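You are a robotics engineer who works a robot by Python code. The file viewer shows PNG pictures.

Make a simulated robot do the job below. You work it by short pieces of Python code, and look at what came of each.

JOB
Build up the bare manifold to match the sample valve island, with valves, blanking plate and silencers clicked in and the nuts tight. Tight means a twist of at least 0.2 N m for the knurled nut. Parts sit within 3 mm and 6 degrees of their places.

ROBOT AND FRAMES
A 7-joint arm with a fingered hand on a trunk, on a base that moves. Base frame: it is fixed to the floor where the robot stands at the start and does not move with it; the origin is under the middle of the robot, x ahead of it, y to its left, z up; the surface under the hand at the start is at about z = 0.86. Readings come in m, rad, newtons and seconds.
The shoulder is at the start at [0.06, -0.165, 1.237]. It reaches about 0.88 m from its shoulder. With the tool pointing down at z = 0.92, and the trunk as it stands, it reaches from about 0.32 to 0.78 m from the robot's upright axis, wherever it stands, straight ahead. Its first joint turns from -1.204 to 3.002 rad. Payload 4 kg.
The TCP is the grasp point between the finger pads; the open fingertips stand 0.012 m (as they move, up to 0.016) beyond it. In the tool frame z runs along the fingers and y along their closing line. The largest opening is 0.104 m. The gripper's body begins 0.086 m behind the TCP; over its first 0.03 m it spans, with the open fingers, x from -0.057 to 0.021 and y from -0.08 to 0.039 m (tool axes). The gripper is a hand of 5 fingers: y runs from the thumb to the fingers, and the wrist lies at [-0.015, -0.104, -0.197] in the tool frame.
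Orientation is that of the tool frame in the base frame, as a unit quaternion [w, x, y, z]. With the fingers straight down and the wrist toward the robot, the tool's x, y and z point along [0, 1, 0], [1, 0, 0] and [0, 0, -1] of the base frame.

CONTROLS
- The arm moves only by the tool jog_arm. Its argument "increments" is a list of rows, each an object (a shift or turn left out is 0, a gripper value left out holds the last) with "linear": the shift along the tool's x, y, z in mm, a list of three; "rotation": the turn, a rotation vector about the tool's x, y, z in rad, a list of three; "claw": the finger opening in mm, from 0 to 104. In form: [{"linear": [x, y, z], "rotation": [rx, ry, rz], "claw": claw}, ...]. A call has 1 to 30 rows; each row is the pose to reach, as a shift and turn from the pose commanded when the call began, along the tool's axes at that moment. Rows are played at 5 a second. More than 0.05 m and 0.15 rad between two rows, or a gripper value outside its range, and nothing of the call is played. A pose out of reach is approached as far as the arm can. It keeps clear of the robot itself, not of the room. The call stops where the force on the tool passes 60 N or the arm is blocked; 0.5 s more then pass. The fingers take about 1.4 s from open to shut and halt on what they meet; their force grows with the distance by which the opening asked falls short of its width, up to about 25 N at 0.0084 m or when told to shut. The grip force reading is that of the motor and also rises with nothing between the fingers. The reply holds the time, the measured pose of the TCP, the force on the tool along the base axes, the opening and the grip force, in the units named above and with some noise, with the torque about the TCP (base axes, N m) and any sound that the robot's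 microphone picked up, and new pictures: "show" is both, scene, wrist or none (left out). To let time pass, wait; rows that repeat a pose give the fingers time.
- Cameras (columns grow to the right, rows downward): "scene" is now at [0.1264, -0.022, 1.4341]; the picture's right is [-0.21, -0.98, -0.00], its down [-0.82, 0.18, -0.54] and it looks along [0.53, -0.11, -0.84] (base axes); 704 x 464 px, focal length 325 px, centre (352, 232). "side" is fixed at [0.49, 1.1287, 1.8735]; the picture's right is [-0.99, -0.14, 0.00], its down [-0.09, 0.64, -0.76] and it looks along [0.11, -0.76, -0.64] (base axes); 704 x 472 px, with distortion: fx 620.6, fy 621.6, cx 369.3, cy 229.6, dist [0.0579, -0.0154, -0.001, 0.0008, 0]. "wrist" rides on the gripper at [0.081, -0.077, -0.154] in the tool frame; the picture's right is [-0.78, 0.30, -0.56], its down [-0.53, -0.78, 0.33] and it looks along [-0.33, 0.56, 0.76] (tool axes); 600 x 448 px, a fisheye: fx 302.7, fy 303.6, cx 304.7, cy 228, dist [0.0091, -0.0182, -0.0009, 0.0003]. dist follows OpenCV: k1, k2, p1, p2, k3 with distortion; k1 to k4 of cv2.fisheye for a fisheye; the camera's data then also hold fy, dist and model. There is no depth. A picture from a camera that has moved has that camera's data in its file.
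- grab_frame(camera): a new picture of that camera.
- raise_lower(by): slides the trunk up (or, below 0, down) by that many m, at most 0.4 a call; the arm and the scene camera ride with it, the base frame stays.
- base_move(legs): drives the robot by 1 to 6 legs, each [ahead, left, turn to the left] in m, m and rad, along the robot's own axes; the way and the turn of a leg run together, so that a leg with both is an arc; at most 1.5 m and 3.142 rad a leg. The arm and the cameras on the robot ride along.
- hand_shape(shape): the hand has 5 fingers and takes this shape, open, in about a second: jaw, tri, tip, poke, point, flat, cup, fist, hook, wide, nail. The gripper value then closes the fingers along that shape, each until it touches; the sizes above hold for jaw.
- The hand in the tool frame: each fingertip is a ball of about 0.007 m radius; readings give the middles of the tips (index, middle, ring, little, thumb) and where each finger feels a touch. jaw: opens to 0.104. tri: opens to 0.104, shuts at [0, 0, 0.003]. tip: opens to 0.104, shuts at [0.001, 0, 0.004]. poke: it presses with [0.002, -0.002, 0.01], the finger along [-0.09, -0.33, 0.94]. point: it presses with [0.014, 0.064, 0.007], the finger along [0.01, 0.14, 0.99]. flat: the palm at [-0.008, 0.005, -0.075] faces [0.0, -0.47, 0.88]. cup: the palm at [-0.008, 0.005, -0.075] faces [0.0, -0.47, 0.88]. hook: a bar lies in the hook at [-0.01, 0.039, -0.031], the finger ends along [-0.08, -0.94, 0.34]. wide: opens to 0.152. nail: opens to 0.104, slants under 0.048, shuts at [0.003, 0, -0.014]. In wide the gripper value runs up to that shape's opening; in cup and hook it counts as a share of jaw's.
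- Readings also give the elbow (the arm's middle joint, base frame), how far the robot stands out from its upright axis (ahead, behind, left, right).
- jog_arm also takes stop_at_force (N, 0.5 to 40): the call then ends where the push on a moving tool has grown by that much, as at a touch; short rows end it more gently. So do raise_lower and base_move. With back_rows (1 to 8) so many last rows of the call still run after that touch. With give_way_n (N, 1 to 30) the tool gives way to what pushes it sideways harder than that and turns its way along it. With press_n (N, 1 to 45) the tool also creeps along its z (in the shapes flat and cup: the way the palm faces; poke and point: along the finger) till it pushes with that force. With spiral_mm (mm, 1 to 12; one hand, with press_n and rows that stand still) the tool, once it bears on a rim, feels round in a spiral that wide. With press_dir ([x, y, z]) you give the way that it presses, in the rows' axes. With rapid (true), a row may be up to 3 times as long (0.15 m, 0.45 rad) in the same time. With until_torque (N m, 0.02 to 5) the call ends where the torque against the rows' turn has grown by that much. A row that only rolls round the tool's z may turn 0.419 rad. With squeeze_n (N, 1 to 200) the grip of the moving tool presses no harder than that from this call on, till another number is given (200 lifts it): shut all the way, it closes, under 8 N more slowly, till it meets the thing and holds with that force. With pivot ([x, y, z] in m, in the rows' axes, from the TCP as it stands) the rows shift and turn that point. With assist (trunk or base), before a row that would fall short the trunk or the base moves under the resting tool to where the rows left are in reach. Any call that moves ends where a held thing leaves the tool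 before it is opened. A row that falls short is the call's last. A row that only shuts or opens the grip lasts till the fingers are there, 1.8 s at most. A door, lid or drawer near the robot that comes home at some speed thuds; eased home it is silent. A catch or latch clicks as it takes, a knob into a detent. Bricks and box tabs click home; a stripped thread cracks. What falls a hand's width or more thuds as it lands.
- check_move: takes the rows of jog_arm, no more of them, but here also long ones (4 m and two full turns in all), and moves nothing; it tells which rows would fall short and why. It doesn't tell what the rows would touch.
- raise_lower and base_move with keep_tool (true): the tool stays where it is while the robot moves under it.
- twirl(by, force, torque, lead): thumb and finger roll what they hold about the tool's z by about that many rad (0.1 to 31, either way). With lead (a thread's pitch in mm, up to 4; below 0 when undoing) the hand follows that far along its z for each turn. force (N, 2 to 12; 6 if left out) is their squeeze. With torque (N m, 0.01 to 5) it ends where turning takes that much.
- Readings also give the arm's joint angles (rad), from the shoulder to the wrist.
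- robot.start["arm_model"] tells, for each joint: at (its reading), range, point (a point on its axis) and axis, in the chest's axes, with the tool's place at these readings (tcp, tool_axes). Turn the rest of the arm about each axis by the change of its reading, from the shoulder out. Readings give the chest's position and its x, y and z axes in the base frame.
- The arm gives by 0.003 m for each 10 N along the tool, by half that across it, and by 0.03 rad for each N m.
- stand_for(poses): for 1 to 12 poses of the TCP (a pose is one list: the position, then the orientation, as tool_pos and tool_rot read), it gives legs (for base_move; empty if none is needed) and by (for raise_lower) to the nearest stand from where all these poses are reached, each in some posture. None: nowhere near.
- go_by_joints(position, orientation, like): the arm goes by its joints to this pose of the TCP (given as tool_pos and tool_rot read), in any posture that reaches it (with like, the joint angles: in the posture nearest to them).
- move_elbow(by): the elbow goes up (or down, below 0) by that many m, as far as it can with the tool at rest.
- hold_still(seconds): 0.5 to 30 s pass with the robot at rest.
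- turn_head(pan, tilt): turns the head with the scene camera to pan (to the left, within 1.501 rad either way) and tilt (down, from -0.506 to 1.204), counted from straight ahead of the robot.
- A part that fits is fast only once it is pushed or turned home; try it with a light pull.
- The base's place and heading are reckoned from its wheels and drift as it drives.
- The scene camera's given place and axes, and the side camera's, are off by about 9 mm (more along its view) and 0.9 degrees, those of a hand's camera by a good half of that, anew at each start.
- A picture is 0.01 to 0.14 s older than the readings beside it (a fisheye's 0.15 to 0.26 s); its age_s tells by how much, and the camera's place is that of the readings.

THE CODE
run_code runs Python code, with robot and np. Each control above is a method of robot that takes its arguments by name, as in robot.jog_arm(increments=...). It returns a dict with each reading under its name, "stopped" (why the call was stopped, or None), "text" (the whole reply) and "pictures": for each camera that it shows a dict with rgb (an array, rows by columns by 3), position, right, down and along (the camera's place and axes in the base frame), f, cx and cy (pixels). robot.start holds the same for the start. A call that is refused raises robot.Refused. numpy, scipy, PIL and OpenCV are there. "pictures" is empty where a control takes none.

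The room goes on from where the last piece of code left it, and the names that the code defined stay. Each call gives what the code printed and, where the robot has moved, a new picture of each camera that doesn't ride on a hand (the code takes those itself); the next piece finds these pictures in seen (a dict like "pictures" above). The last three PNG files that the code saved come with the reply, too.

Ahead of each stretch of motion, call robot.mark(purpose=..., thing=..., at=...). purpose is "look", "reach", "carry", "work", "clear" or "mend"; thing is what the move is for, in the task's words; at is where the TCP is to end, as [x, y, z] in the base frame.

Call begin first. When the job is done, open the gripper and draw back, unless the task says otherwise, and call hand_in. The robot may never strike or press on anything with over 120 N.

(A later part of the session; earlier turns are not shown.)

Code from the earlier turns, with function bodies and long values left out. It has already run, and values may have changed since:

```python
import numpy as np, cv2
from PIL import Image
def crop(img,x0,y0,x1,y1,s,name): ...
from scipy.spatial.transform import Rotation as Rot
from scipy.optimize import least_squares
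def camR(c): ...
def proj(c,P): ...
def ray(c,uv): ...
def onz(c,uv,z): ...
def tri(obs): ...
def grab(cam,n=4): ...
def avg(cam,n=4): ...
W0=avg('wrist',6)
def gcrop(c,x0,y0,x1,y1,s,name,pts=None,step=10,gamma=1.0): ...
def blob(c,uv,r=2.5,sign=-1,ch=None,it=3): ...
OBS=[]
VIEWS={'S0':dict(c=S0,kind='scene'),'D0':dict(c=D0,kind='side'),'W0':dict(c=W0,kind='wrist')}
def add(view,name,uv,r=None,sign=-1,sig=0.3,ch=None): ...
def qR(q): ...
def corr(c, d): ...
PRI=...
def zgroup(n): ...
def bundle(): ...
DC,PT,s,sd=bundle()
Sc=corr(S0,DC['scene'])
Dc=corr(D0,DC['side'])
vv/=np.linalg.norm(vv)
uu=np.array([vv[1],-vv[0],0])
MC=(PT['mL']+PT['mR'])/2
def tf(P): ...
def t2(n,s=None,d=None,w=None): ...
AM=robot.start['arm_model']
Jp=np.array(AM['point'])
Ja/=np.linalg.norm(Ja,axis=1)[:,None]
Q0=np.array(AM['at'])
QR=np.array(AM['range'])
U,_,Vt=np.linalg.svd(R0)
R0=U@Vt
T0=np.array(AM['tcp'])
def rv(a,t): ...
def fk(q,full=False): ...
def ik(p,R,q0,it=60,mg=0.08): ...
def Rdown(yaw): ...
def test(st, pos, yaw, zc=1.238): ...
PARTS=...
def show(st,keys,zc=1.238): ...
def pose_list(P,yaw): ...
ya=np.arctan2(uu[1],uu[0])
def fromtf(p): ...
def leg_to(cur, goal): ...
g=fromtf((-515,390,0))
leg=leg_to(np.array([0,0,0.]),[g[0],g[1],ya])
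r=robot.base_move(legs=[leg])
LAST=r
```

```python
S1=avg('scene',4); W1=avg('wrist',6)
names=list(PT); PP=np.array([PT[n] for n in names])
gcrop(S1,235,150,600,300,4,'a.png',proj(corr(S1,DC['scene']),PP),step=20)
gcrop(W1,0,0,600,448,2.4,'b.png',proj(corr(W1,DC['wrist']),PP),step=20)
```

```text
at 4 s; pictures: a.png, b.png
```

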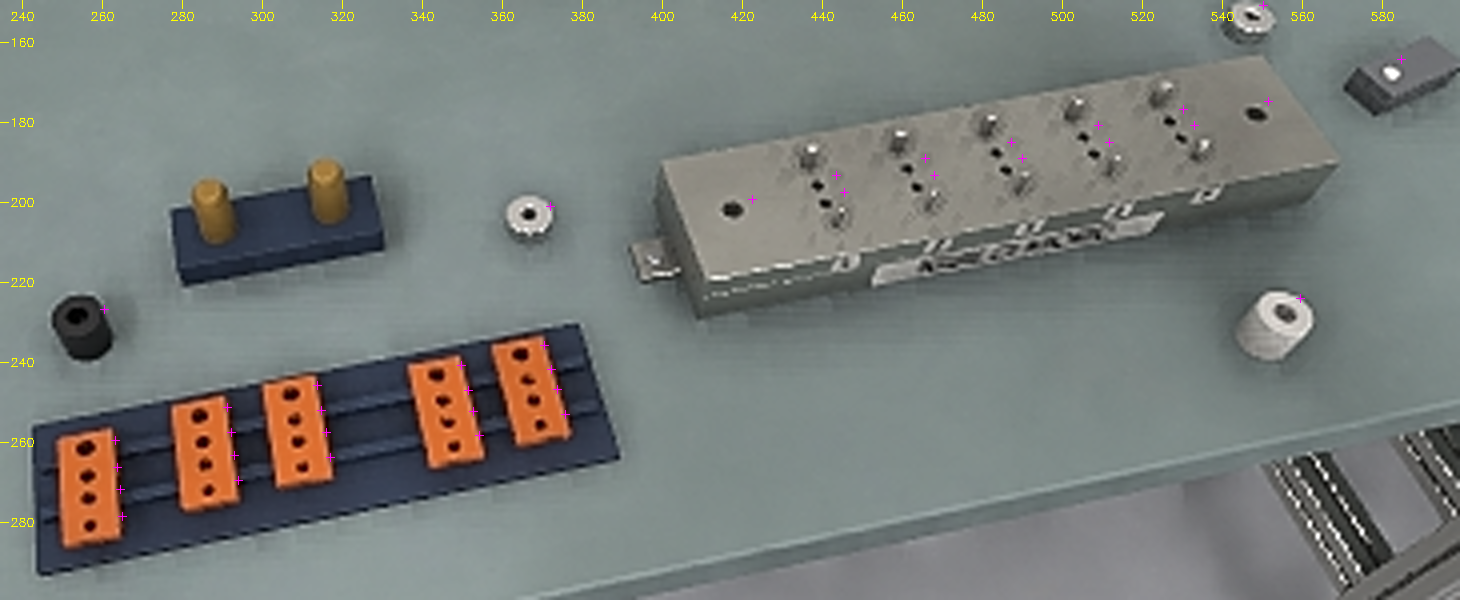

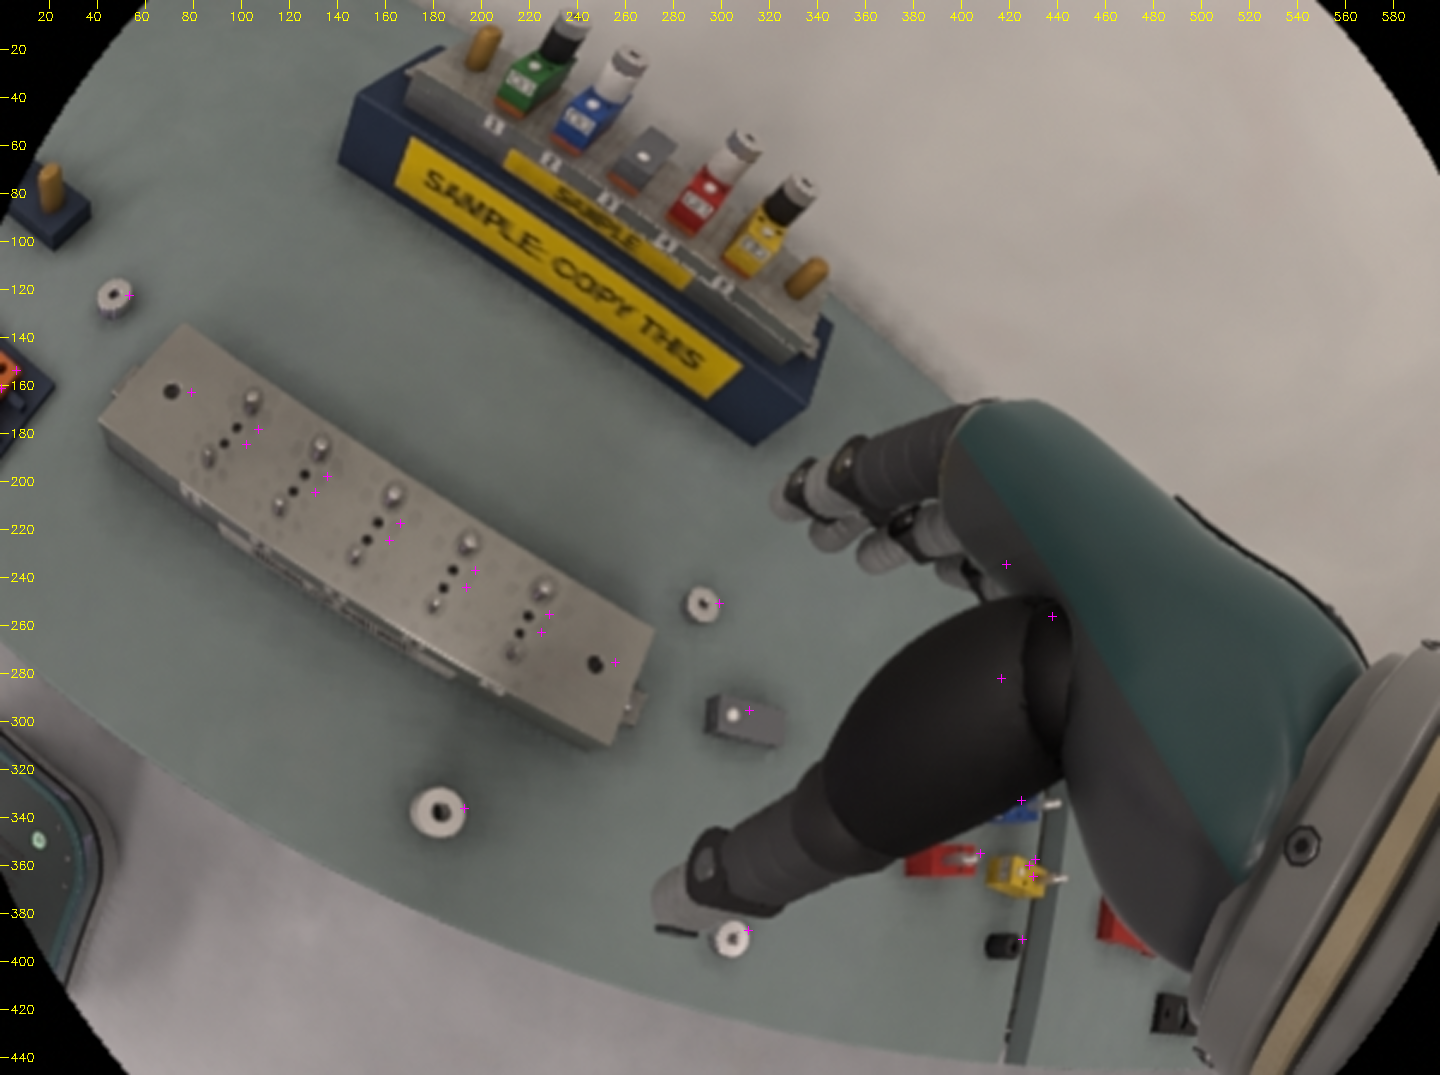

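```python
from scipy.sparse import lil_matrix
def Rz(a): c,s=np.cos(a),np.sin(a); return np.array([[c,-s,0],[s,c,0],[0,0,1.]])
# bench frame: u (away), v (left), z (as base). ST[k]=(x,y,th): P_rep = Rz(th) P_bench + (x,y,0)
ST={0:np.array([MC[0],MC[1],ya])}; ST[1]=ST[0].copy()
PB={n:np.r_[(P-MC)@uu,(P-MC)@vv,P[2]] for n,P in PT.items()}
for v in VIEWS.values(): v['st']=0; v['d']=np.zeros(6)
VIEWS['S1']=dict(c=S1,kind='scene',st=1,d=np.zeros(6)); VIEWS['W1']=dict(c=W1,kind='wrist',st=1,d=np.zeros(6))
def tobench(c,st):
    R=Rz(-st[2]); o=dict(c); o['position']=R@(c['position']-np.r_[st[:2],0])
    for k in('right','down','along'): o[k]=R@c[k]
    return o
def vcam(v):
    V=VIEWS[v]; return tobench(corr(V['c'],DC[V['kind']]+V['d']),ST[V['st']])
def fitst(v,pairs):
    V=VIEWS[v]; c0=corr(V['c'],DC[V['kind']])
    f=lambda x: np.concatenate([proj(tobench(c0,x),PB[n])[0]-uv for n,uv in pairs])
    s=least_squares(f,ST[V['st']]); ST[V['st']]=s.x; return s.fun
print(fitst('S1',[('mL',(417.7,201.8)),('mR',(548.5,178)),('g10',(255.8,261.2)),('g50',(364.5,238))]),ST)
def frad(n):
    if n[0]=='m': return .0048,-1,None,0.25
    if n[0]=='p': return .0027,-1,None,0.25
    if n[0]=='g': return (.0042 if n[2]=='0' else .0032),-1,0,0.3
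    if n[0]=='n': return .0036,-1,None,0.6
    if n[0]=='c': return .005,-1,None,0.7
    if n[0]=='d': return .0045,1,(2 if n=='dY' else 1 if n in('dR','dP') else 0),0.5
    return .002,-1,None,0.4
def automatch(v,names,maxd=2.5,cam=None):
    c=cam or vcam(v); OBS[:]=[o for o in OBS if not(o[0]==v and o[1] in names)]; got=[]
    for n in names:
        uv=proj(c,PB[n])[0]; h,w=c['rgb'].shape[:2]
        if not(8<uv[0]<w-8 and 8<uv[1]<h-8): continue
        if c.get('model')=='fisheye' and np.hypot(uv[0]-c['cx'],uv[1]-c['cy'])>325: continue
        rr,sg,ch,sig=frad(n); r=max(1.8,1.1*rr*c['f']/np.linalg.norm(PB[n]-c['position'])+0.4)
        p=blob(c,uv,r,sg,ch,it=5)
        if np.linalg.norm(p-uv)<maxd: OBS.append((v,n,p,sig)); got.append(n)
        else: print('skip',v,n,uv,p)
    return got
MAN=['mL','mR']+[f'p{i}{k}' for i in range(1,6) for k in 'rf']
GAS=lambda *g:[f'g{i}{j}' for i in g for j in range(4)]
automatch('S1',MAN+GAS(1,2,3,4,5)+['nA','nB','nC','nD','cK1','cW1','dP'])
automatch('W1',MAN+['nA','nB','nC','cW1','dP'],maxd=4)
VP={'scene':[.0002]*3+[.0005]*3,'side':[1e-6]*6,'wrist':[.0003]*3+[.001]*3}
def bundle(verbose=True):
    global DC
    names=sorted({o[1] for o in OBS}); kinds=['scene','side','wrist']; vs=[v for v in VIEWS if any(o[0]==v for o in OBS)]; sts=sorted({VIEWS[v]['st'] for v in vs})
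    for n in names:
        if n not in PB: PB[n]=tri([(vcam(o[0]),o[2]) for o in OBS if o[1]==n])[0]
    i_s=18; i_v=i_s+3*len(sts); i_p=i_v+6*len(vs)
    x0=np.r_[np.concatenate([DC[k] for k in kinds]),np.concatenate([ST[k] for k in sts]),np.concatenate([VIEWS[v]['d'] for v in vs]),np.concatenate([PB[n] for n in names])]
    pre=[]
    for v in vs:
        ob=[o for o in OBS if o[0]==v]; pre.append((np.array([names.index(o[1]) for o in ob]),np.array([o[2] for o in ob]),np.array([o[3] for o in ob])[:,None]))
    groups=[[j for j,n in enumerate(names) if zgroup(n)==g] for g in ['man','gas','nut','coil','dot']]
    iL,iR=names.index('mL'),names.index('mR')
    def res(x):
        P=x[i_p:].reshape(-1,3); r=[]
        for j,v in enumerate(vs):
            V=VIEWS[v]; k=kinds.index(V['kind']); si=i_s+3*sts.index(V['st']); d=x[i_v+6*j:i_v+6*j+6]
            c=tobench(corr(V['c'],x[6*k:6*k+6]+d),x[si:si+3]); ii,uv,sg=pre[j]
            r.append(((proj(c,P[ii])-uv)/sg).ravel())
        for j,v in enumerate(vs): r.append(x[i_v+6*j:i_v+6*j+6]/np.array(VP[VIEWS[v]['kind']]))
        for k,kk in enumerate(kinds): r.append(x[6*k:6*k+6]/np.array(PRI[kk]))
        for i in groups: r.append((P[i,2]-P[i,2].mean())/0.0002)
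        r.append(np.array([P[iL,0],P[iR,0],P[iL,1]+P[iR,1]])/1e-5)
        return np.concatenate(r)
    s=least_squares(res,x0,loss='soft_l1',x_scale=0.001,max_nfev=30); x=s.x
    sd=np.sqrt(np.diag(np.linalg.inv(s.jac.T@s.jac)))
    DC={k:x[6*i:6*i+6] for i,k in enumerate(kinds)}
    for j,k in enumerate(sts): ST[k]=x[i_s+3*j:i_s+3*j+3]
    for j,v in enumerate(vs): VIEWS[v]['d']=x[i_v+6*j:i_v+6*j+6]
    for j,n in enumerate(names): PB[n]=x[i_p+3*j:i_p+3*j+3]
    if verbose:
        print('DC',DC,'\nsd wrist',sd[12:18]); print('ST',{k:ST[k] for k in sts},'sd',sd[i_v-3:i_v]); print('mL',PB['mL'],sd[i_p+3*iL:i_p+3*iL+3])
        for j,v in enumerate(vs):
            e=proj(vcam(v),np.array([PB[names[i]] for i in pre[j][0]]))-pre[j][1]; print(v,len(e),'rms %.2f max %.2f'%(np.sqrt((e**2).mean()),np.abs(e).max()),np.round(VIEWS[v]['d']*1000,1))
bundle()
for n in GAS(1,2,3,4,5)[::4]+GAS(1,2,3,4,5)[3::4]+MAN: print(n,PB[n])
```

```text
[-0.2074  0.157  -0.3814  0.2931  0.5746 -0.144  -0.0399  0.0484] {0: array([ 0.6009,  0.0156, -0.4312]), 1: array([ 0.6014,  0.0293, -0.442 ])}
DC {'scene': array([ 0.0014, -0.0025,  0.0033,  0.0033, -0.0103, -0.0023]), 'side': array([ 0.0013, -0.0045, -0.0078, -0.0021, -0.0028,  0.0067]), 'wrist': array([-0.0019,  0.0003,  0.0012, -0.0006,  0.0038,  0.0018])} 
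sd wrist [0.0033 0.0027 0.0037 0.0037 0.0034 0.0031]
ST {0: array([ 0.6022,  0.0151, -0.4313]), 1: array([ 0.6014,  0.0279, -0.4381])} sd [0.0032 0.0037 0.0038]
mL [-0.      0.1475  0.9021] [0.     0.0011 0.0044]
S0 47 rms 0.09 max 0.25 [-0.  -0.1 -0.   0.3 -0.2  0.1]
D0 42 rms 0.08 max 0.21 [ 0. -0. -0. -0. -0.  0.]
W0 17 rms 0.07 max 0.26 [-0.   0.1 -0.  -0.3 -0.  -1.2]
S1 39 rms 0.09 max 0.32 [ 0.   0.1  0.  -0.3  0.2 -0.1]
W1 17 rms 0.10 max 0.28 [ 0.  -0.1  0.   0.3  0.1  1.5]
g10 [-0.055   0.4859  0.8828]
g20 [-0.049   0.4311  0.8828]
g30 [-0.0469  0.3861  0.8828]
g40 [-0.0518  0.3144  0.8828]
g50 [-0.0496  0.2715  0.8828]
g13 [-0.0959  0.4859  0.8828]
g23 [-0.0899  0.4309  0.8828]
g33 [-0.0876  0.3862  0.8828]
g43 [-0.0925  0.3143  0.8828]
g53 [-0.0902  0.2714  0.8828]
mL [-0.      0.1475  0.9021]
mR [ 0.     -0.1475  0.9021]
p1r [0.0054 0.0996 0.9022]
p1f [-0.0065  0.0996  0.9022]
p2r [0.0054 0.0499 0.9022]
p2f [-0.0067  0.0498  0.9022]
p3r [ 0.0055 -0.0001  0.9021]
p3f [-0.0066 -0.      0.9022]
p4r [ 0.0054 -0.0499  0.9022]
p4f [-0.0066 -0.05    0.9022]
p5r [ 0.0053 -0.0998  0.9022]
p5f [-0.0065 -0.0997  0.9022]
at 4 s; pictures: none, as the robot has not moved
```

```python
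CUR=1
def to_rep(p): s=ST[CUR]; return Rz(s[2])@np.array(p,float)+np.r_[s[:2],0]
def to_b(p): s=ST[CUR]; return Rz(-s[2])@(np.array(p,float)-np.r_[s[:2],0])
def tool_b(r=None):
    r=r or LAST; return to_b(r['tool_pos']),Rz(-ST[CUR][2])@qR(np.array(r['tool_rot'])/np.linalg.norm(r['tool_rot']))
def yaw_of(R): return np.arctan2(R[1,1],R[0,1])
def mark(purpose,thing,p): robot.mark(purpose=purpose,thing=thing,at=[round(float(x),4) for x in to_rep(p)])
def rep(r,full=False):
    global LAST
    LAST=r; p,R=tool_b(r); f=Rz(-ST[CUR][2])@np.array(r['force'])
    print('t',r['time'],'p',np.round(p*1000,1),'yaw %.2f'%np.degrees(yaw_of(R)),'tilt',np.round(np.degrees(R[:2,2]),2),'F',np.round(f,1),'T',r['ft_torque'],'w',r['width'],'gf',r['grasp_force'],'stop',r['stopped'])
    std=('time','tool_pos','tool_rot','force:','ft_torque','width','grasp_force','shape','fingertips:','joint angles','elbow','trunk travel','robot x','stands out','chest','head pan')
    for l in r['text'].split('\n'):
        if full or not l.startswith(std): print('   |',l)
    return r
def path_rows(wps,vmax=0.042,wmax=0.13,rad=0.04,acc=0.016,claw=None,start=None):
    # wps: list of (p, R or yaw); claw: list of (share of the way, mm)
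    p0,R0_=start or tool_b()
    Ps=[p0]+[np.array(w[0],float) for w in wps]
    Rs=[R0_]+[(Rdown(w[1]) if np.isscalar(w[1]) else w[1]) for w in wps]
    rv_=[np.zeros(3)]
    for R in Rs[1:]:
        v=Rot.from_matrix(R0_.T@R).as_rotvec(); rv_.append(v)
    X=np.array([np.r_[p,v*vmax/wmax] for p,v in zip(Ps,rv_)])
    pts=[X[0]]
    for i in range(1,len(X)-1):
        a,b,c=X[i-1],X[i],X[i+1]; la,lb=np.linalg.norm((b-a)[:3])+1e-9,np.linalg.norm((c-b)[:3])+1e-9
        rr=wps[i-1][2] if len(wps[i-1])>2 else rad
        A=b+(a-b)*min(rr/la,0.5); B=b+(c-b)*min(rr/lb,0.5)
        for t in np.linspace(0,1,12): pts.append((1-t)**2*A+2*t*(1-t)*b+t*t*B)
    pts.append(X[-1]); pts=np.array(pts)
    d=np.diff(pts,axis=0); ds=np.maximum(np.linalg.norm(d[:,:3],axis=1),np.linalg.norm(d[:,3:],axis=1))+1e-12; S=np.r_[0,np.cumsum(ds)]; L=S[-1]
    for n in range(1,31):
        k=np.arange(1,n+1); st=np.minimum(np.minimum(acc*(k-0.3),acc*(n+1-k-0.5)),vmax)
        if st.sum()>=L: break
    st=st*L/st.sum(); ss=np.cumsum(st); rows=[]
    for j,s_ in enumerate(ss):
        x=np.array([np.interp(s_,S,pts[:,m]) for m in range(6)])
        row={'linear':[float(a) for a in R0_.T@(x[:3]-p0)*1000],'rotation':[float(a) for a in x[3:]*wmax/vmax]}
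        if claw is not None:
            row['claw']=float(np.interp(s_/L,[c[0] for c in claw],[c[1] for c in claw]))
        rows.append(row)
    return rows
def go(wps,chk=True,kw={},extra=[],**k):
    rows=path_rows(wps,**k)
    for e in extra: rows.append({**rows[-1],**e})
    if chk:
        c=robot.check_move(increments=rows)
        if 'short' in c['text'] and 'no row' not in c['text'].lower(): print('CHECK',c['text']); return None
    return rep(robot.jog_arm(increments=rows,**kw))
rows=path_rows([((-0.07,0.20,1.02),0,0.1),((-0.07,0.2715,0.93),0)])
print(len(rows)); print(robot.check_move(increments=rows)['text'])
mark('reach','gasket',(-0.07,0.2715,0.93))
r=rep(robot.hand_shape(shape='tri'),True)
```

```text
13
every row is in reach
fingertips at the last pose, as now bent (base frame): [[0.708, 0.285, 0.928], [0.702, 0.269, 0.927], [0.695, 0.254, 0.931], [0.686, 0.241, 0.95], [0.6, 0.329, 0.928]]
t 5.0 p [ -74.7 -115.5 1129.6] yaw -0.89 tilt [-0.25  0.03] F [-0.9  0.8 -0.3] T [-0.01, 0.02, 0.02] w 0.1023 gf 0.0 stop None
   | time: 5.0
   | tool_pos: [0.4847, -0.045, 1.1296]
   | tool_rot: [-0.002, 0.848, 0.53, -0.001]
   | force: [-0.5, 1.1, -0.3]
   | ft_torque: [-0.01, 0.02, 0.02]
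   | width: 0.1023
   | grasp_force: 0.0
   | shape: tri
   | fingertips: [[0.0084, 0.0579, 0.003], [-0.0089, 0.058, 0.0035], [-0.0246, -0.0077, -0.0506], [-0.037, -0.009, -0.0557], [0.0002, -0.0595, 0.0024]]
   | joint angles: [0.838, 1.827, -0.728, 1.773, 1.742, -1.014, 0.033]
   | elbow: [0.104, 0.1394, 1.2979]
   | trunk travel left (down, up): [-0.732, 0.178]
   | robot x, y, heading: [0.3106, 0.5935, -0.453]
   | stands out: [0.516, 0.24, 0.24, 0.572]
   | chest position: [0.3054, 0.59, 1.2363]
   | chest axes: [[0.8989, -0.4381, -0.0009], [0.4381, 0.8989, 0.0043], [-0.0011, -0.0043, 1.0]]
   | head pan, tilt: [-0.208, 0.998]
at 5 s; pictures: scene, side
```

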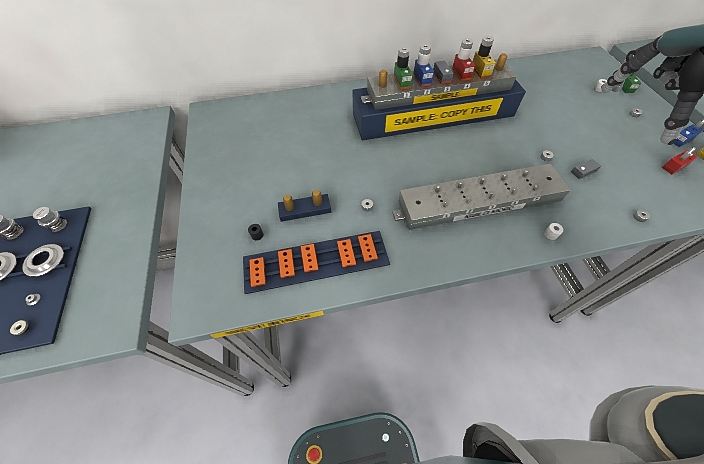

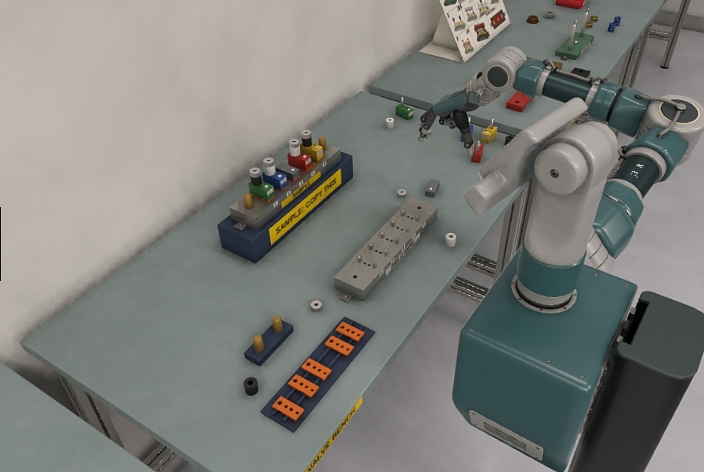

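```python
def go(wps,chk=True,kw={},extra=[],**k):
    rows=path_rows(wps,**k)
    for e in extra: rows.append({**rows[-1],**e})
    if chk:
        c=robot.check_move(increments=rows)
        if not c['text'].startswith('every row is in reach'): print('CHECK',c['text']); raise RuntimeError('reach')
    return rep(robot.jog_arm(increments=rows,**kw))
NV=[2]
def wview(n=5):
    c=avg('wrist',n); v='W%d'%NV[0]; NV[0]+=1
    VIEWS[v]=dict(c=c,kind='wrist',st=CUR,d=np.zeros(6),r=LAST); return v
def vshow(v,name,names=None,box=(0,0,600,448),s=2.2,pts=None,step=20,gamma=1.0):
    c=vcam(v); P=[PB[n] for n in (names or [])]+(list(pts) if pts is not None else [])
    gcrop(c,*box,s,name,proj(c,np.array(P)) if P else None,step=step,gamma=gamma)
def tips_b(r=None):
    r=r or LAST; p,R=tool_b(r); return p+np.array(r['fingertips'])@R.T
go([((-0.07,0.22,1.0),0,0.12),((-0.07,0.2715,0.925),0)],claw=[(0,102),(1,72)])
print(LAST['fingertips'],LAST['joint angles'])
v=wview(); vshow(v,'a.png',list(PB),pts=tips_b())
```

```text
t 8.9 p [-69.7 273.  925.8] yaw -0.22 tilt [0.32 0.07] F [-0.4 -0.1 -0.1] T [0.01, 0.01, 0.02] w 0.0709 gf 0.0 stop None
   | joints allow a turn about the tool's z of: [0.524, -4.189]
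[[0.0091, 0.0436, 0.0044], [-0.0094, 0.0429, 0.0044], [-0.0253, -0.0067, -0.055], [-0.0363, -0.0079, -0.0622], [0.0006, -0.0439, 0.004]] [0.679, 0.873, -1.011, 2.332, 0.445, -1.548, 1.162]
at 9 s; pictures: scene, side, a.png
```

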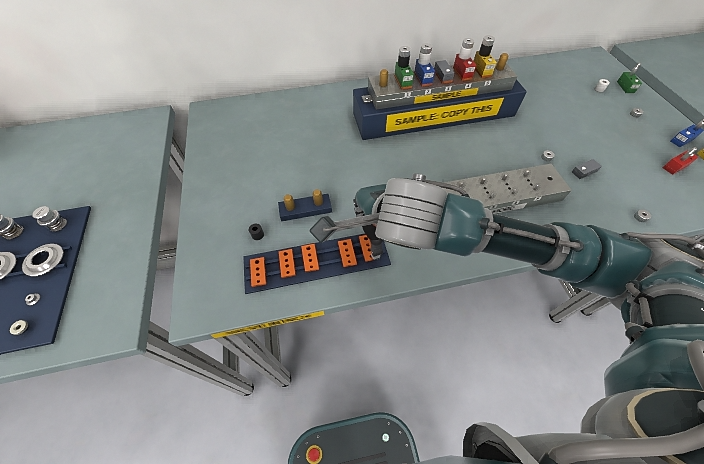

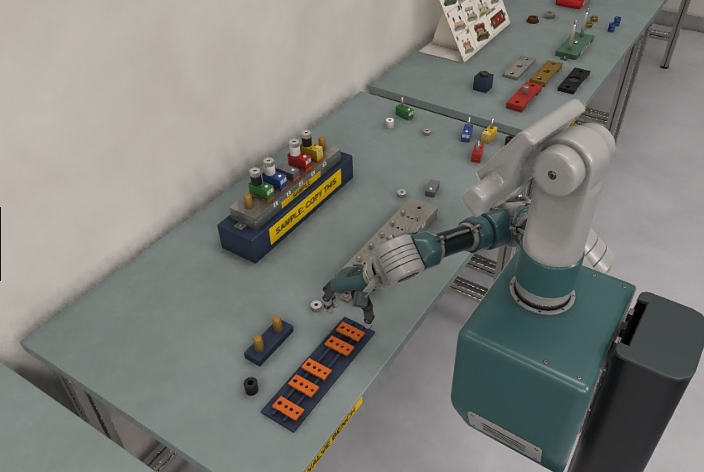

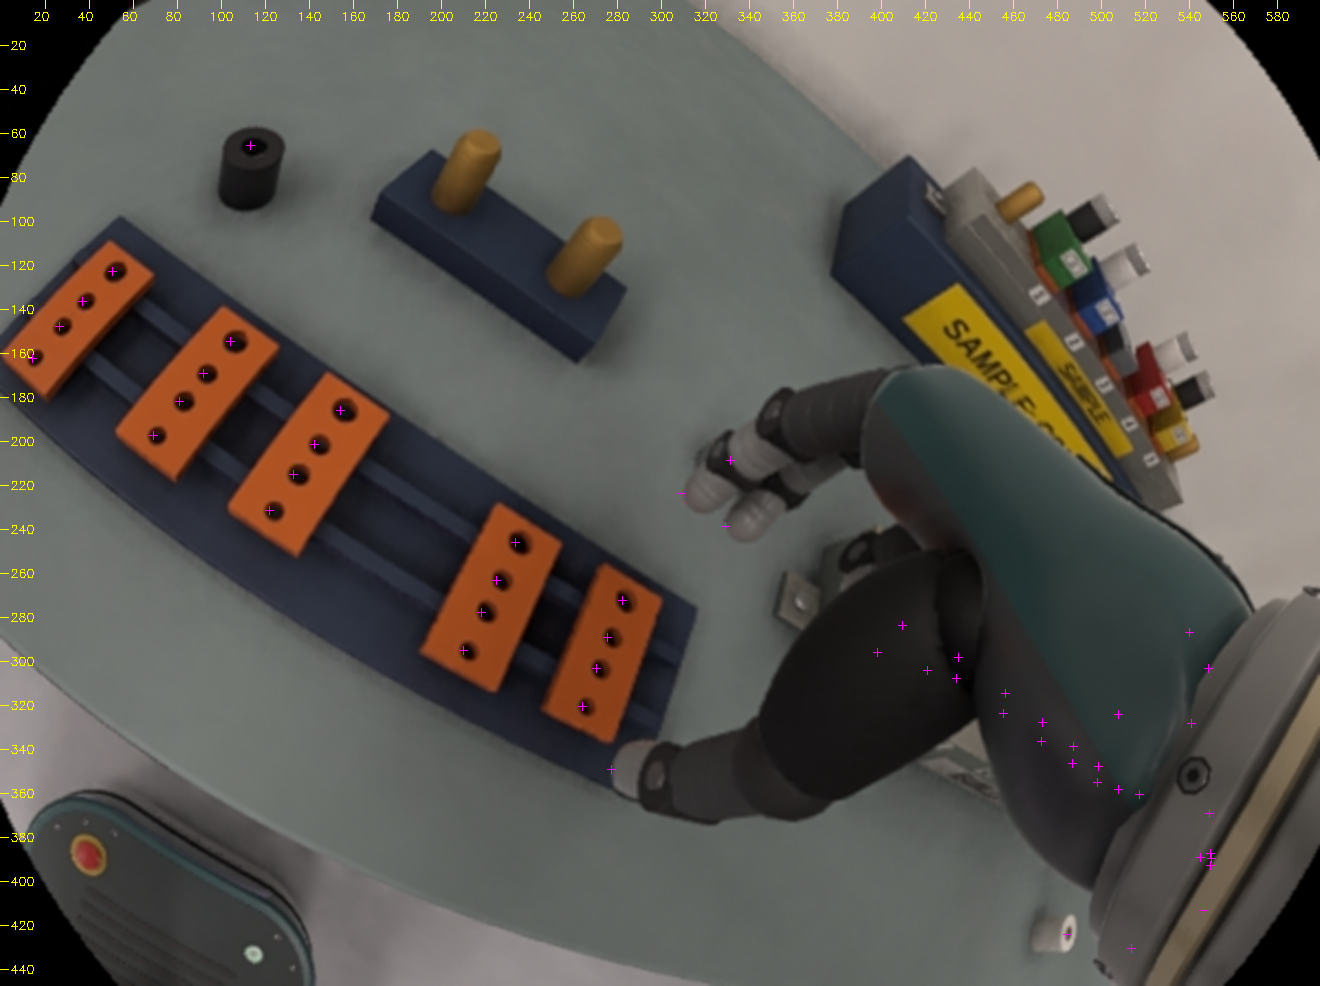

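```python
automatch(v,GAS(1,2,3,4,5)+['cK1'],maxd=4)
a=gcrop(VIEWS[v]['c'],300,185,380,255,9,None,gamma=0.7); b=gcrop(VIEWS[v]['c'],262,315,342,385,9,None,gamma=0.7)
Image.fromarray(np.hstack([a,b])).save('a.png')
a=gcrop(W1,310,175,390,245,9,None,gamma=0.7); b=gcrop(W1,258,335,338,405,9,None,gamma=0.7)
Image.fromarray(np.hstack([a,b])).save('b.png')
D2=avg('side',3)
gcrop(D2,305,265,395,345,12,'c.png',proj(tobench(corr(D2,DC['side']),ST[0]),tips_b()))
```

```text
at 9 s; pictures: a.png, b.png, c.png
```

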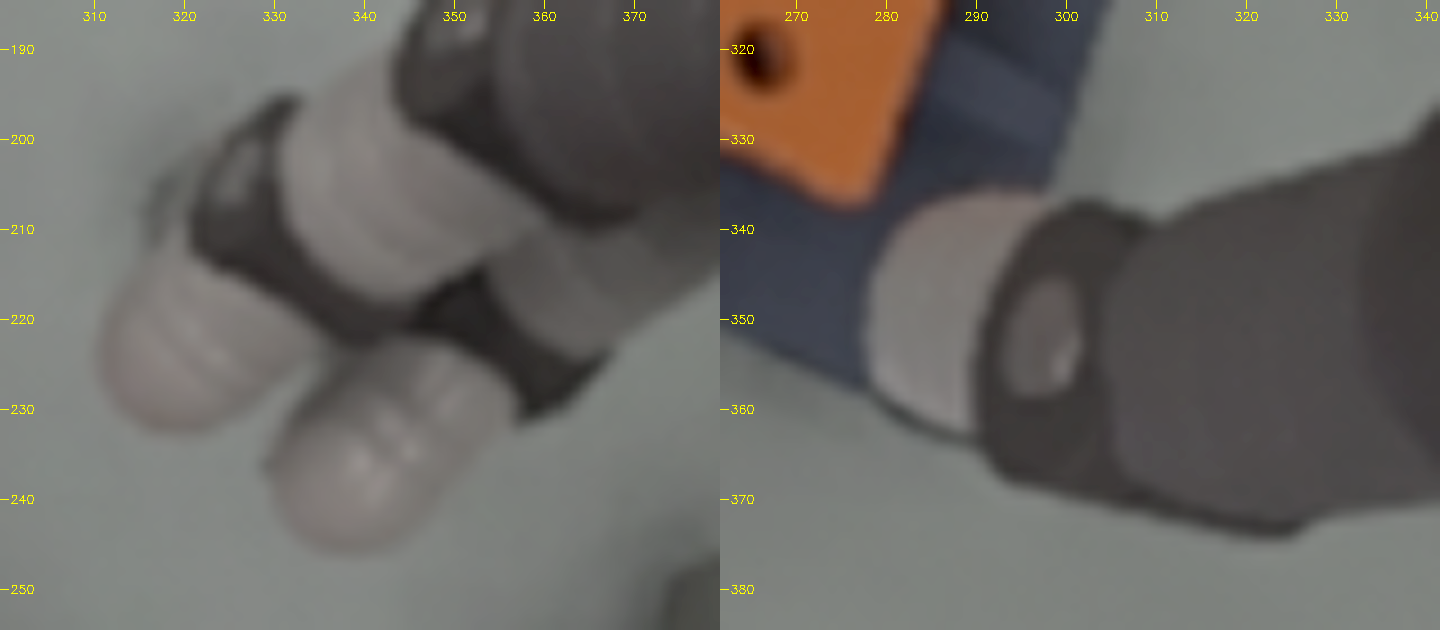

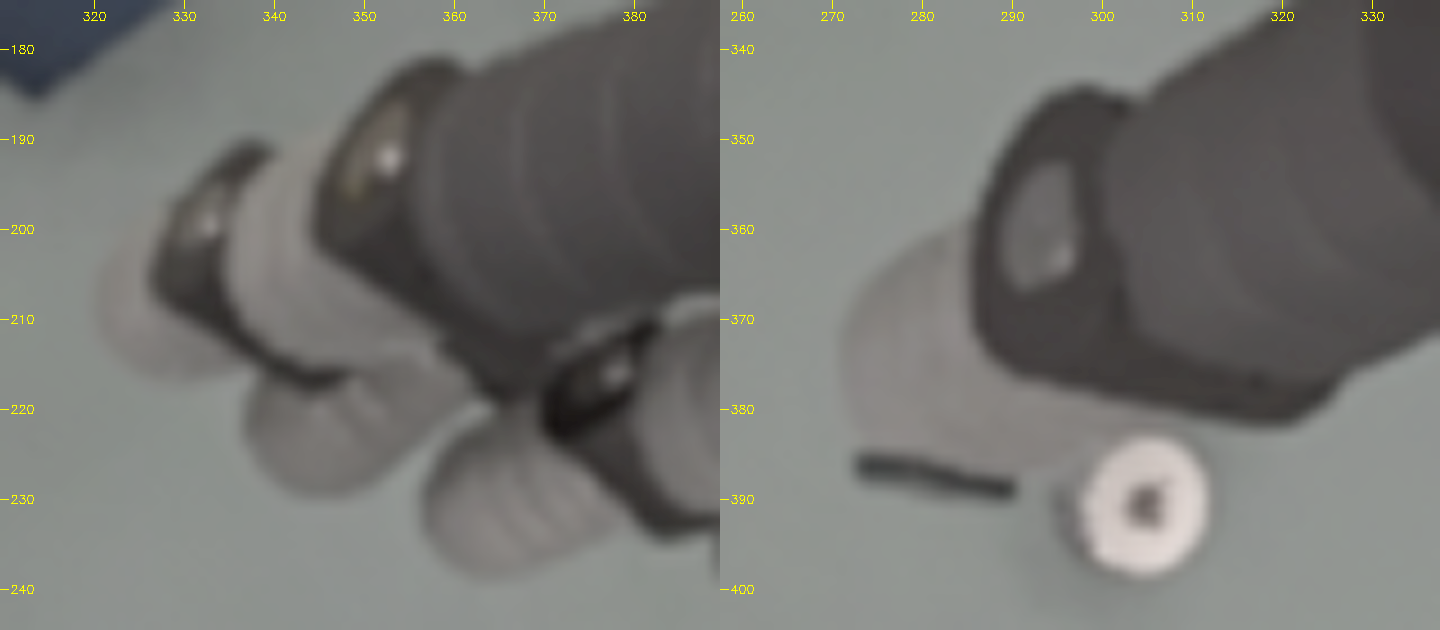

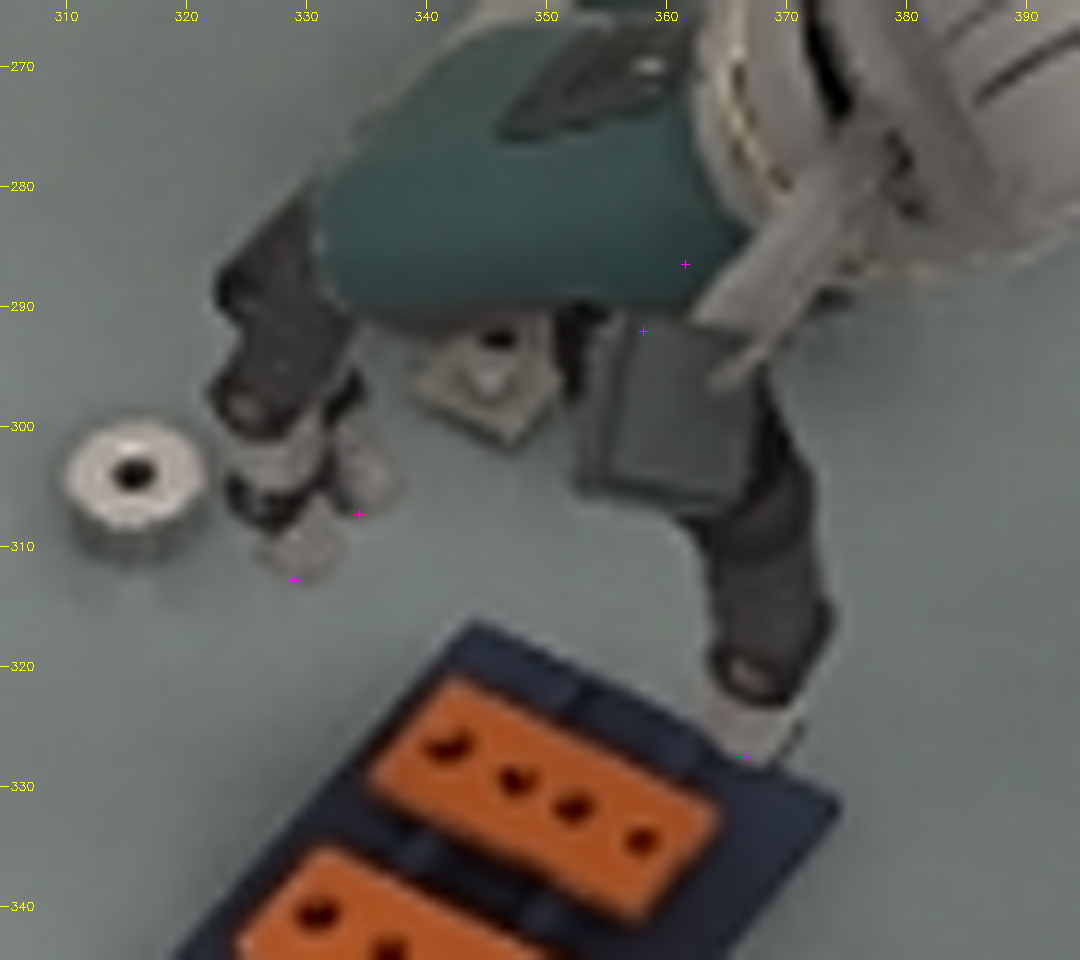

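```python
TOBS=[] # (camera dict, kind, stance of camera, stance of tool, point in reported frame, uv, sigma)
def tips_rep(r):
    R=qR(np.array(r['tool_rot'])/np.linalg.norm(r['tool_rot'])); return np.array(r['tool_pos'])+np.array(r['fingertips'])@R.T
def cam_tool(c,r):
    R=qR(np.array(r['tool_rot'])/np.linalg.norm(r['tool_rot'])); return R.T@(c['position']-r['tool_pos']),R.T@camR(c)
print(cam_tool(W0,robot.start),cam_tool(VIEWS[v]['c'],LAST))
CP,CR=cam_tool(W0,robot.start)
def tcam(dc=None):
    c=dict(W0); c['position']=CP; c['right'],c['down'],c['along']=CR.T; return corr(c,DC['wrist'] if dc is None else dc)
WT=[] # points in the tool frame seen by the hand camera
f2=np.array(LAST['fingertips']); f0=np.array(robot.start['fingertips'])
WT+=[(f2[0],(320,223.5),0.6),(f2[1],(338.8,236.8),0.6),(f2[4],(291.2,349.4),0.9),(f0[0],(329.4,207.8),0.7),(f0[1],(345.7,221),0.7),(f0[2],(365,230.5),0.7),(f0[4],(284.6,373.3),0.9)]
t=tips_rep(LAST)
for i,uv in ((0,(329.7,309.8)),(1,(334.8,304.3)),(4,(367.2,324.5))): TOBS.append((D2,'side',0,1,t[i],uv,0.6))
def bundle(verbose=True):
    global DC
    names=sorted({o[1] for o in OBS}); kinds=['scene','side','wrist']; vs=[v for v in VIEWS if any(o[0]==v for o in OBS)]; sts=sorted({VIEWS[v]['st'] for v in vs})
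    for n in names:
        if n not in PB: PB[n]=tri([(vcam(o[0]),o[2]) for o in OBS if o[1]==n])[0]
    i_s=18; i_v=i_s+3*len(sts); i_p=i_v+6*len(vs)
    x0=np.r_[np.concatenate([DC[k] for k in kinds]),np.concatenate([ST[k] for k in sts]),np.concatenate([VIEWS[v]['d'] for v in vs]),np.concatenate([PB[n] for n in names])]
    pre=[]
    for v in vs:
        ob=[o for o in OBS if o[0]==v]; pre.append((np.array([names.index(o[1]) for o in ob]),np.array([o[2] for o in ob]),np.array([o[3] for o in ob])[:,None]))
    groups=[[j for j,n in enumerate(names) if zgroup(n)==g] for g in ['man','gas','nut','coil','dot']]
    iL,iR=names.index('mL'),names.index('mR')
    wp=np.array([w[0] for w in WT]);wu=np.array([w[1] for w in WT]);ws=np.array([w[2] for w in WT])[:,None]
    def res(x):
        P=x[i_p:].reshape(-1,3); r=[]
        for j,v in enumerate(vs):
            V=VIEWS[v]; k=kinds.index(V['kind']); si=i_s+3*sts.index(V['st']); d=x[i_v+6*j:i_v+6*j+6]
            c=tobench(corr(V['c'],x[6*k:6*k+6]+d),x[si:si+3]); ii,uv,sg=pre[j]
            r.append(((proj(c,P[ii])-uv)/sg).ravel())
        for j,v in enumerate(vs): r.append(x[i_v+6*j:i_v+6*j+6]/np.array(VP[VIEWS[v]['kind']]))
        for k,kk in enumerate(kinds): r.append(x[6*k:6*k+6]/np.array(PRI[kk]))
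        for i in groups: r.append((P[i,2]-P[i,2].mean())/0.0002)
        r.append(np.array([P[iL,0],P[iR,0],P[iL,1]+P[iR,1]])/1e-5)
        for c,kind,sc,stt,p,uv,sg in TOBS:
            k=kinds.index(kind); a=x[i_s+3*sts.index(sc):][:3]; b=x[i_s+3*sts.index(stt):][:3]
            r.append((proj(tobench(corr(c,x[6*k:6*k+6]),a),Rz(-b[2])@(p-np.r_[b[:2],0]))[0]-uv)/sg)
        r.append(((proj(tcam(x[12:18]),wp)-wu)/ws).ravel())
        return np.concatenate(r)
    s=least_squares(res,x0,loss='soft_l1',x_scale=0.001,max_nfev=30); x=s.x
    sd=np.sqrt(np.diag(np.linalg.inv(s.jac.T@s.jac)))
    DC={k:x[6*i:6*i+6] for i,k in enumerate(kinds)}
    for j,k in enumerate(sts): ST[k]=x[i_s+3*j:i_s+3*j+3]
    for j,v in enumerate(vs): VIEWS[v]['d']=x[i_v+6*j:i_v+6*j+6]
    for j,n in enumerate(names): PB[n]=x[i_p+3*j:i_p+3*j+3]
    if verbose:
        print('DC',DC,'\nsd wrist',sd[12:18]); print('ST',{k:ST[k] for k in sts},'sd',sd[i_v-3:i_v]); print('mL',PB['mL'],sd[i_p+3*iL:i_p+3*iL+3])
        for j,v in enumerate(vs):
            e=proj(vcam(v),np.array([PB[names[i]] for i in pre[j][0]]))-pre[j][1]; print(v,len(e),'rms %.2f max %.2f'%(np.sqrt((e**2).mean()),np.abs(e).max()),np.round(VIEWS[v]['d']*1000,1))
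        print('tips',np.round(s.fun[-2*(len(WT)+len(TOBS)):],1))
bundle()
for n in GAS(5,1): print(n,PB[n])
print(tool_b()[0])
```

```text
(array([ 0.0802, -0.076 , -0.1552]), array([[-0.7771, -0.5338, -0.3333],
       [ 0.296 , -0.7774,  0.555 ],
       [-0.5554,  0.3326,  0.7622]])) (array([ 0.0802, -0.0767, -0.1544]), array([[-0.7737, -0.5384, -0.334 ],
       [ 0.2987, -0.7749,  0.557 ],
       [-0.5587,  0.3312,  0.7604]]))
DC {'scene': array([-0.0025,  0.0024,  0.0067,  0.0028, -0.0092, -0.001 ]), 'side': array([ 0.0011, -0.0001, -0.0048, -0.003 , -0.001 ,  0.007 ]), 'wrist': array([-0.0098,  0.0014,  0.0016, -0.0017,  0.0054,  0.0027])} 
sd wrist [0.0005 0.0008 0.0012 0.0033 0.0024 0.0016]
ST {0: array([ 0.5995,  0.0184, -0.4328]), 1: array([ 0.6004,  0.0334, -0.4398])} sd [0.0008 0.0011 0.0024]
mL [0.     0.1471 0.8977] [0.     0.0003 0.0012]
S0 47 rms 0.08 max 0.27 [-0.  -0.1 -0.   0.3 -0.2  0.1]
D0 42 rms 0.09 max 0.23 [ 0.  0. -0. -0.  0. -0.]
W0 17 rms 0.07 max 0.28 [-0.   0.2  0.  -0.4 -0.1 -1.2]
S1 39 rms 0.10 max 0.33 [ 0.   0.1  0.  -0.3  0.2 -0.1]
W1 17 rms 0.11 max 0.35 [ 0.  -0.1  0.1  0.1  0.2  1.5]
W2 21 rms 0.04 max 0.13 [ 0.  -0.2 -0.1  0.7  0.1 -0.1]
tips [-1.1 -0.2 -0.5 -0.1 -0.6 -0.1  0.1 -1.5  1.   0.8 -0.4 -1.  -0.4  1.1 -0.6 -0.5  0.3  2.2 -0.3  0.8]
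g50 [-0.0496  0.271   0.8783]
g51 [-0.0641  0.2709  0.8784]
g52 [-0.0761  0.2708  0.8784]
g53 [-0.0901  0.2708  0.8784]
g10 [-0.0548  0.4847  0.8784]
g11 [-0.0697  0.4848  0.8784]
g12 [-0.0815  0.4847  0.8784]
g13 [-0.0955  0.4848  0.8784]
[-0.0671  0.2683  0.9258]
at 9 s; pictures: none, as the robot has not moved
```

```python
for c,rr in ((robot.start['pictures']['wrist'],robot.start),(W0,robot.start),(W1,r),(VIEWS['W2']['c'],LAST)):
    p,R=cam_tool(c,rr); print(p,Rot.from_matrix(R@CR.T).as_rotvec(),rr['tool_rot'],c['position'])
for i in range(3):
    c=robot.grab_frame(camera='wrist')['pictures']['wrist']; print(c['position'],c['right'],c['down'])
for rr in (robot.start,r,LAST):
    Rc=np.array(rr['chest axes']).T; p,R=fk(np.array(rr['joint angles'])); p=Rc@p+rr['chest position']; R=Rc@R
    Rt=qR(np.array(rr['tool_rot'])/np.linalg.norm(rr['tool_rot'])); print(Rt.T@(p-rr['tool_pos']),Rot.from_matrix(Rt.T@R).as_rotvec())
```

```text
[ 0.0802 -0.076  -0.1552] [0. 0. 0.] [0.0, 0.707, 0.707, 0.0] [ 0.363  -0.4173  1.2843]
[ 0.0802 -0.076  -0.1552] [0. 0. 0.] [0.0, 0.707, 0.707, 0.0] [ 0.363  -0.4173  1.2843]
[ 0.0811 -0.0786 -0.1543] [-0.0026 -0.002  -0.002 ] [-0.002, 0.848, 0.53, -0.001] [0.4502 0.062  1.2843]
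[ 0.0802 -0.0767 -0.1544] [-0.0009 -0.0039 -0.0042] [0.002, 0.845, 0.535, 0.002] [0.6181 0.4102 1.0799]
[0.6181 0.4102 1.0799] [-0.064  -0.8264  0.5594] [-0.9288 -0.1556 -0.3361]
[0.6181 0.4102 1.0799] [-0.064  -0.8264  0.5594] [-0.9288 -0.1556 -0.3361]
[0.6181 0.4102 1.0799] [-0.064  -0.8264  0.5594] [-0.9288 -0.1556 -0.3361]
[ 0.005  -0.0002 -0.003 ] [-0.0001 -0.0037  0.0006]
[ 0.0048 -0.0018 -0.0013] [-0.0038 -0.0023 -0.0011]
[ 0.0045 -0.0005 -0.0011] [-0.0016 -0.0061 -0.0031]
at 9 s; pictures: none, as the robot has not moved
```

```python
import copy
def cam_from_tool(c,rr):
    R=qR(np.array(rr['tool_rot'])/np.linalg.norm(rr['tool_rot'])); o=dict(c); o['position']=np.array(rr['tool_pos'])+R@CP; o['right'],o['down'],o['along']=(R@CR).T; return o
def pnp(c,v):
    ob=[o for o in OBS if o[0]==v]; P=np.array([PB[o[1]] for o in ob]); uv=np.array([o[2] for o in ob]); sg=np.array([o[3] for o in ob])[:,None]
    s=least_squares(lambda d:((proj(corr(c,d),P)-uv)/sg).ravel(),np.zeros(6),x_scale=.001); return s.x,np.sqrt(np.diag(np.linalg.inv(s.jac.T@s.jac)))*np.sqrt(np.mean(s.fun**2))
for v_,rr in (('W0',robot.start),('W1',r),('W2',LAST)):
    V=VIEWS[v_]
    for nm,c in (('given',V['c']),('tool',cam_from_tool(V['c'],rr))):
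        x,sd=pnp(tobench(corr(c,DC['wrist']),ST[V['st']]),v_); print(v_,nm,np.round(x*1000,1),np.round(sd*1000,1))
sv=(copy.deepcopy(DC),copy.deepcopy(ST),copy.deepcopy(PB),{k:(V['c'],V['d'].copy()) for k,V in VIEWS.items()})
for v_,rr in (('W0',robot.start),('W1',r),('W2',LAST)): VIEWS[v_]['c']=cam_from_tool(VIEWS[v_]['c'],rr)
bundle(); print(tool_b()[0],PB['g50'],PB['g53'])
DC,ST,PB=sv[:3]
for k,(c,d) in sv[3].items(): VIEWS[k]['c']=c;VIEWS[k]['d']=d
```

```text
W0 given [-0.4  1.1 -0.   1.5  0.9 -0.4] [0.1 0.3 0.1 0.5 0.4 0.3]
W0 tool [-0.4  1.1 -0.   1.5  0.9 -0.4] [0.1 0.3 0.1 0.5 0.4 0.3]
W1 given [-0.2  1.3  0.1  3.   0.7  3.5] [0.4 0.6 0.2 1.2 1.  0.6]
W1 tool [-2.2  3.2 -1.   5.5  3.   1.8] [0.4 0.6 0.2 1.2 1.  0.6]
W2 given [-0.2 -0.1 -0.2  1.6  1.4  0.1] [0.1 0.1 0.  0.5 0.4 0.2]
W2 tool [-0.8  0.8  0.   3.5  3.5 -4.9] [0.1 0.1 0.  0.5 0.4 0.2]
DC {'scene': array([-0.0018,  0.0018,  0.0058,  0.0022, -0.0106, -0.0019]), 'side': array([ 0.0025, -0.0007, -0.0078, -0.0036, -0.0019,  0.006 ]), 'wrist': array([-0.0098,  0.0018,  0.0015, -0.0003,  0.005 ,  0.0005])} 
sd wrist [0.0005 0.0008 0.0012 0.0032 0.0024 0.0014]
ST {0: array([ 0.5993,  0.0191, -0.4318]), 1: array([ 0.6011,  0.0328, -0.439 ])} sd [0.0008 0.0011 0.0024]
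mL [0.     0.1473 0.8978] [0.     0.0003 0.0011]
S0 47 rms 0.08 max 0.25 [-0.   0.   0.  -0.  -0.2  0. ]
D0 42 rms 0.09 max 0.23 [ 0. -0. -0.  0.  0. -0.]
W0 17 rms 0.06 max 0.22 [ 0.1  0.   0.  -0.2  0.3  0.3]
S1 39 rms 0.11 max 0.37 [ 0.  -0.   0.   0.   0.2 -0. ]
W1 17 rms 0.11 max 0.32 [-0.1  0.  -0.  -0.3 -0.5  0.6]
W2 21 rms 0.06 max 0.16 [ 0.  -0.1  0.1  0.9  0.3 -2.8]
tips [-0.7  0.  -0.1  0.1 -0.3  0.1  0.3 -1.7  1.1  0.7 -0.6 -1.3 -0.2  1.  -0.4 -0.5  0.4  2.3 -0.6  0.5]
[-0.0677  0.2686  0.9258] [-0.0499  0.2714  0.8785] [-0.0904  0.2711  0.8785]
at 9 s; pictures: none, as the robot has not moved
```

```python
MS=[cam_tool(W0,robot.start),cam_tool(W1,r),cam_tool(VIEWS['W2']['c'],LAST)]
def mount():
    return np.mean([m[0] for m in MS],0),Rot.from_matrix([m[1] for m in MS]).mean().as_matrix()
WC=[VIEWS['W2']['c']]
CP,CR=mount(); print(CP,CR)
def tool_b(r=None):
    if r is None or r is LAST:
        R=camR(WC[0])@CR.T; return to_b(LAST['tool_pos']),Rz(-ST[CUR][2])@R
    return to_b(r['tool_pos']),Rz(-ST[CUR][2])@qR(np.array(r['tool_rot'])/np.linalg.norm(r['tool_rot']))
_rep=rep
def rep(r,full=False):
    global LAST
    LAST=r; WC[0]=robot.grab_frame(camera='wrist')['pictures']['wrist']
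    if np.linalg.norm(r['force'])<3: MS.append(cam_tool(WC[0],r))
    return _rep(r,full)
bundle(False)
def gpose(g):
    P=np.array([PB[n] for n in GAS(g)]); c=(P[0]+P[3]+P[1]+P[2])/4; d=P[0]-P[3]; return c,np.arctan2(d[1],d[0])
c,a=gpose(5); print(c,np.degrees(a),tool_b())
tg=c+[0,0,0.0018]
mark('reach','gasket',tg)
go([(tg+[0,0,0.02],0,0.01),(tg,0)],vmax=0.02,acc=0.008,kw=dict(stop_at_force=6))
v=wview(); vshow(v,'a.png',GAS(5,4),box=(200,180,420,400),s=5,pts=tips_b()[[0,1,4]])
```

```text
[ 0.0805 -0.0771 -0.1546] [[-0.7754 -0.5361 -0.3337]
 [ 0.297  -0.7759  0.5565]
 [-0.5573  0.3325  0.7609]]
[-0.07    0.2709  0.8784] 0.31240000917509964 (array([-0.0676,  0.2686,  0.9258]), array([[ 0.0002,  1.    ,  0.0053],
       [ 1.    , -0.0002, -0.0007],
       [-0.0007,  0.0053, -1.    ]]))
t 11.2 p [-70.8 269.8 881.2] yaw -0.04 tilt [-0.24  0.13] F [ 0.1 -0.2 -0.2] T [-0.01, 0.0, -0.01] w 0.0709 gf 0.1 stop None
   | joints allow a turn about the tool's z of: [0.698, -4.189]
at 11 s; pictures: scene, side, a.png
```

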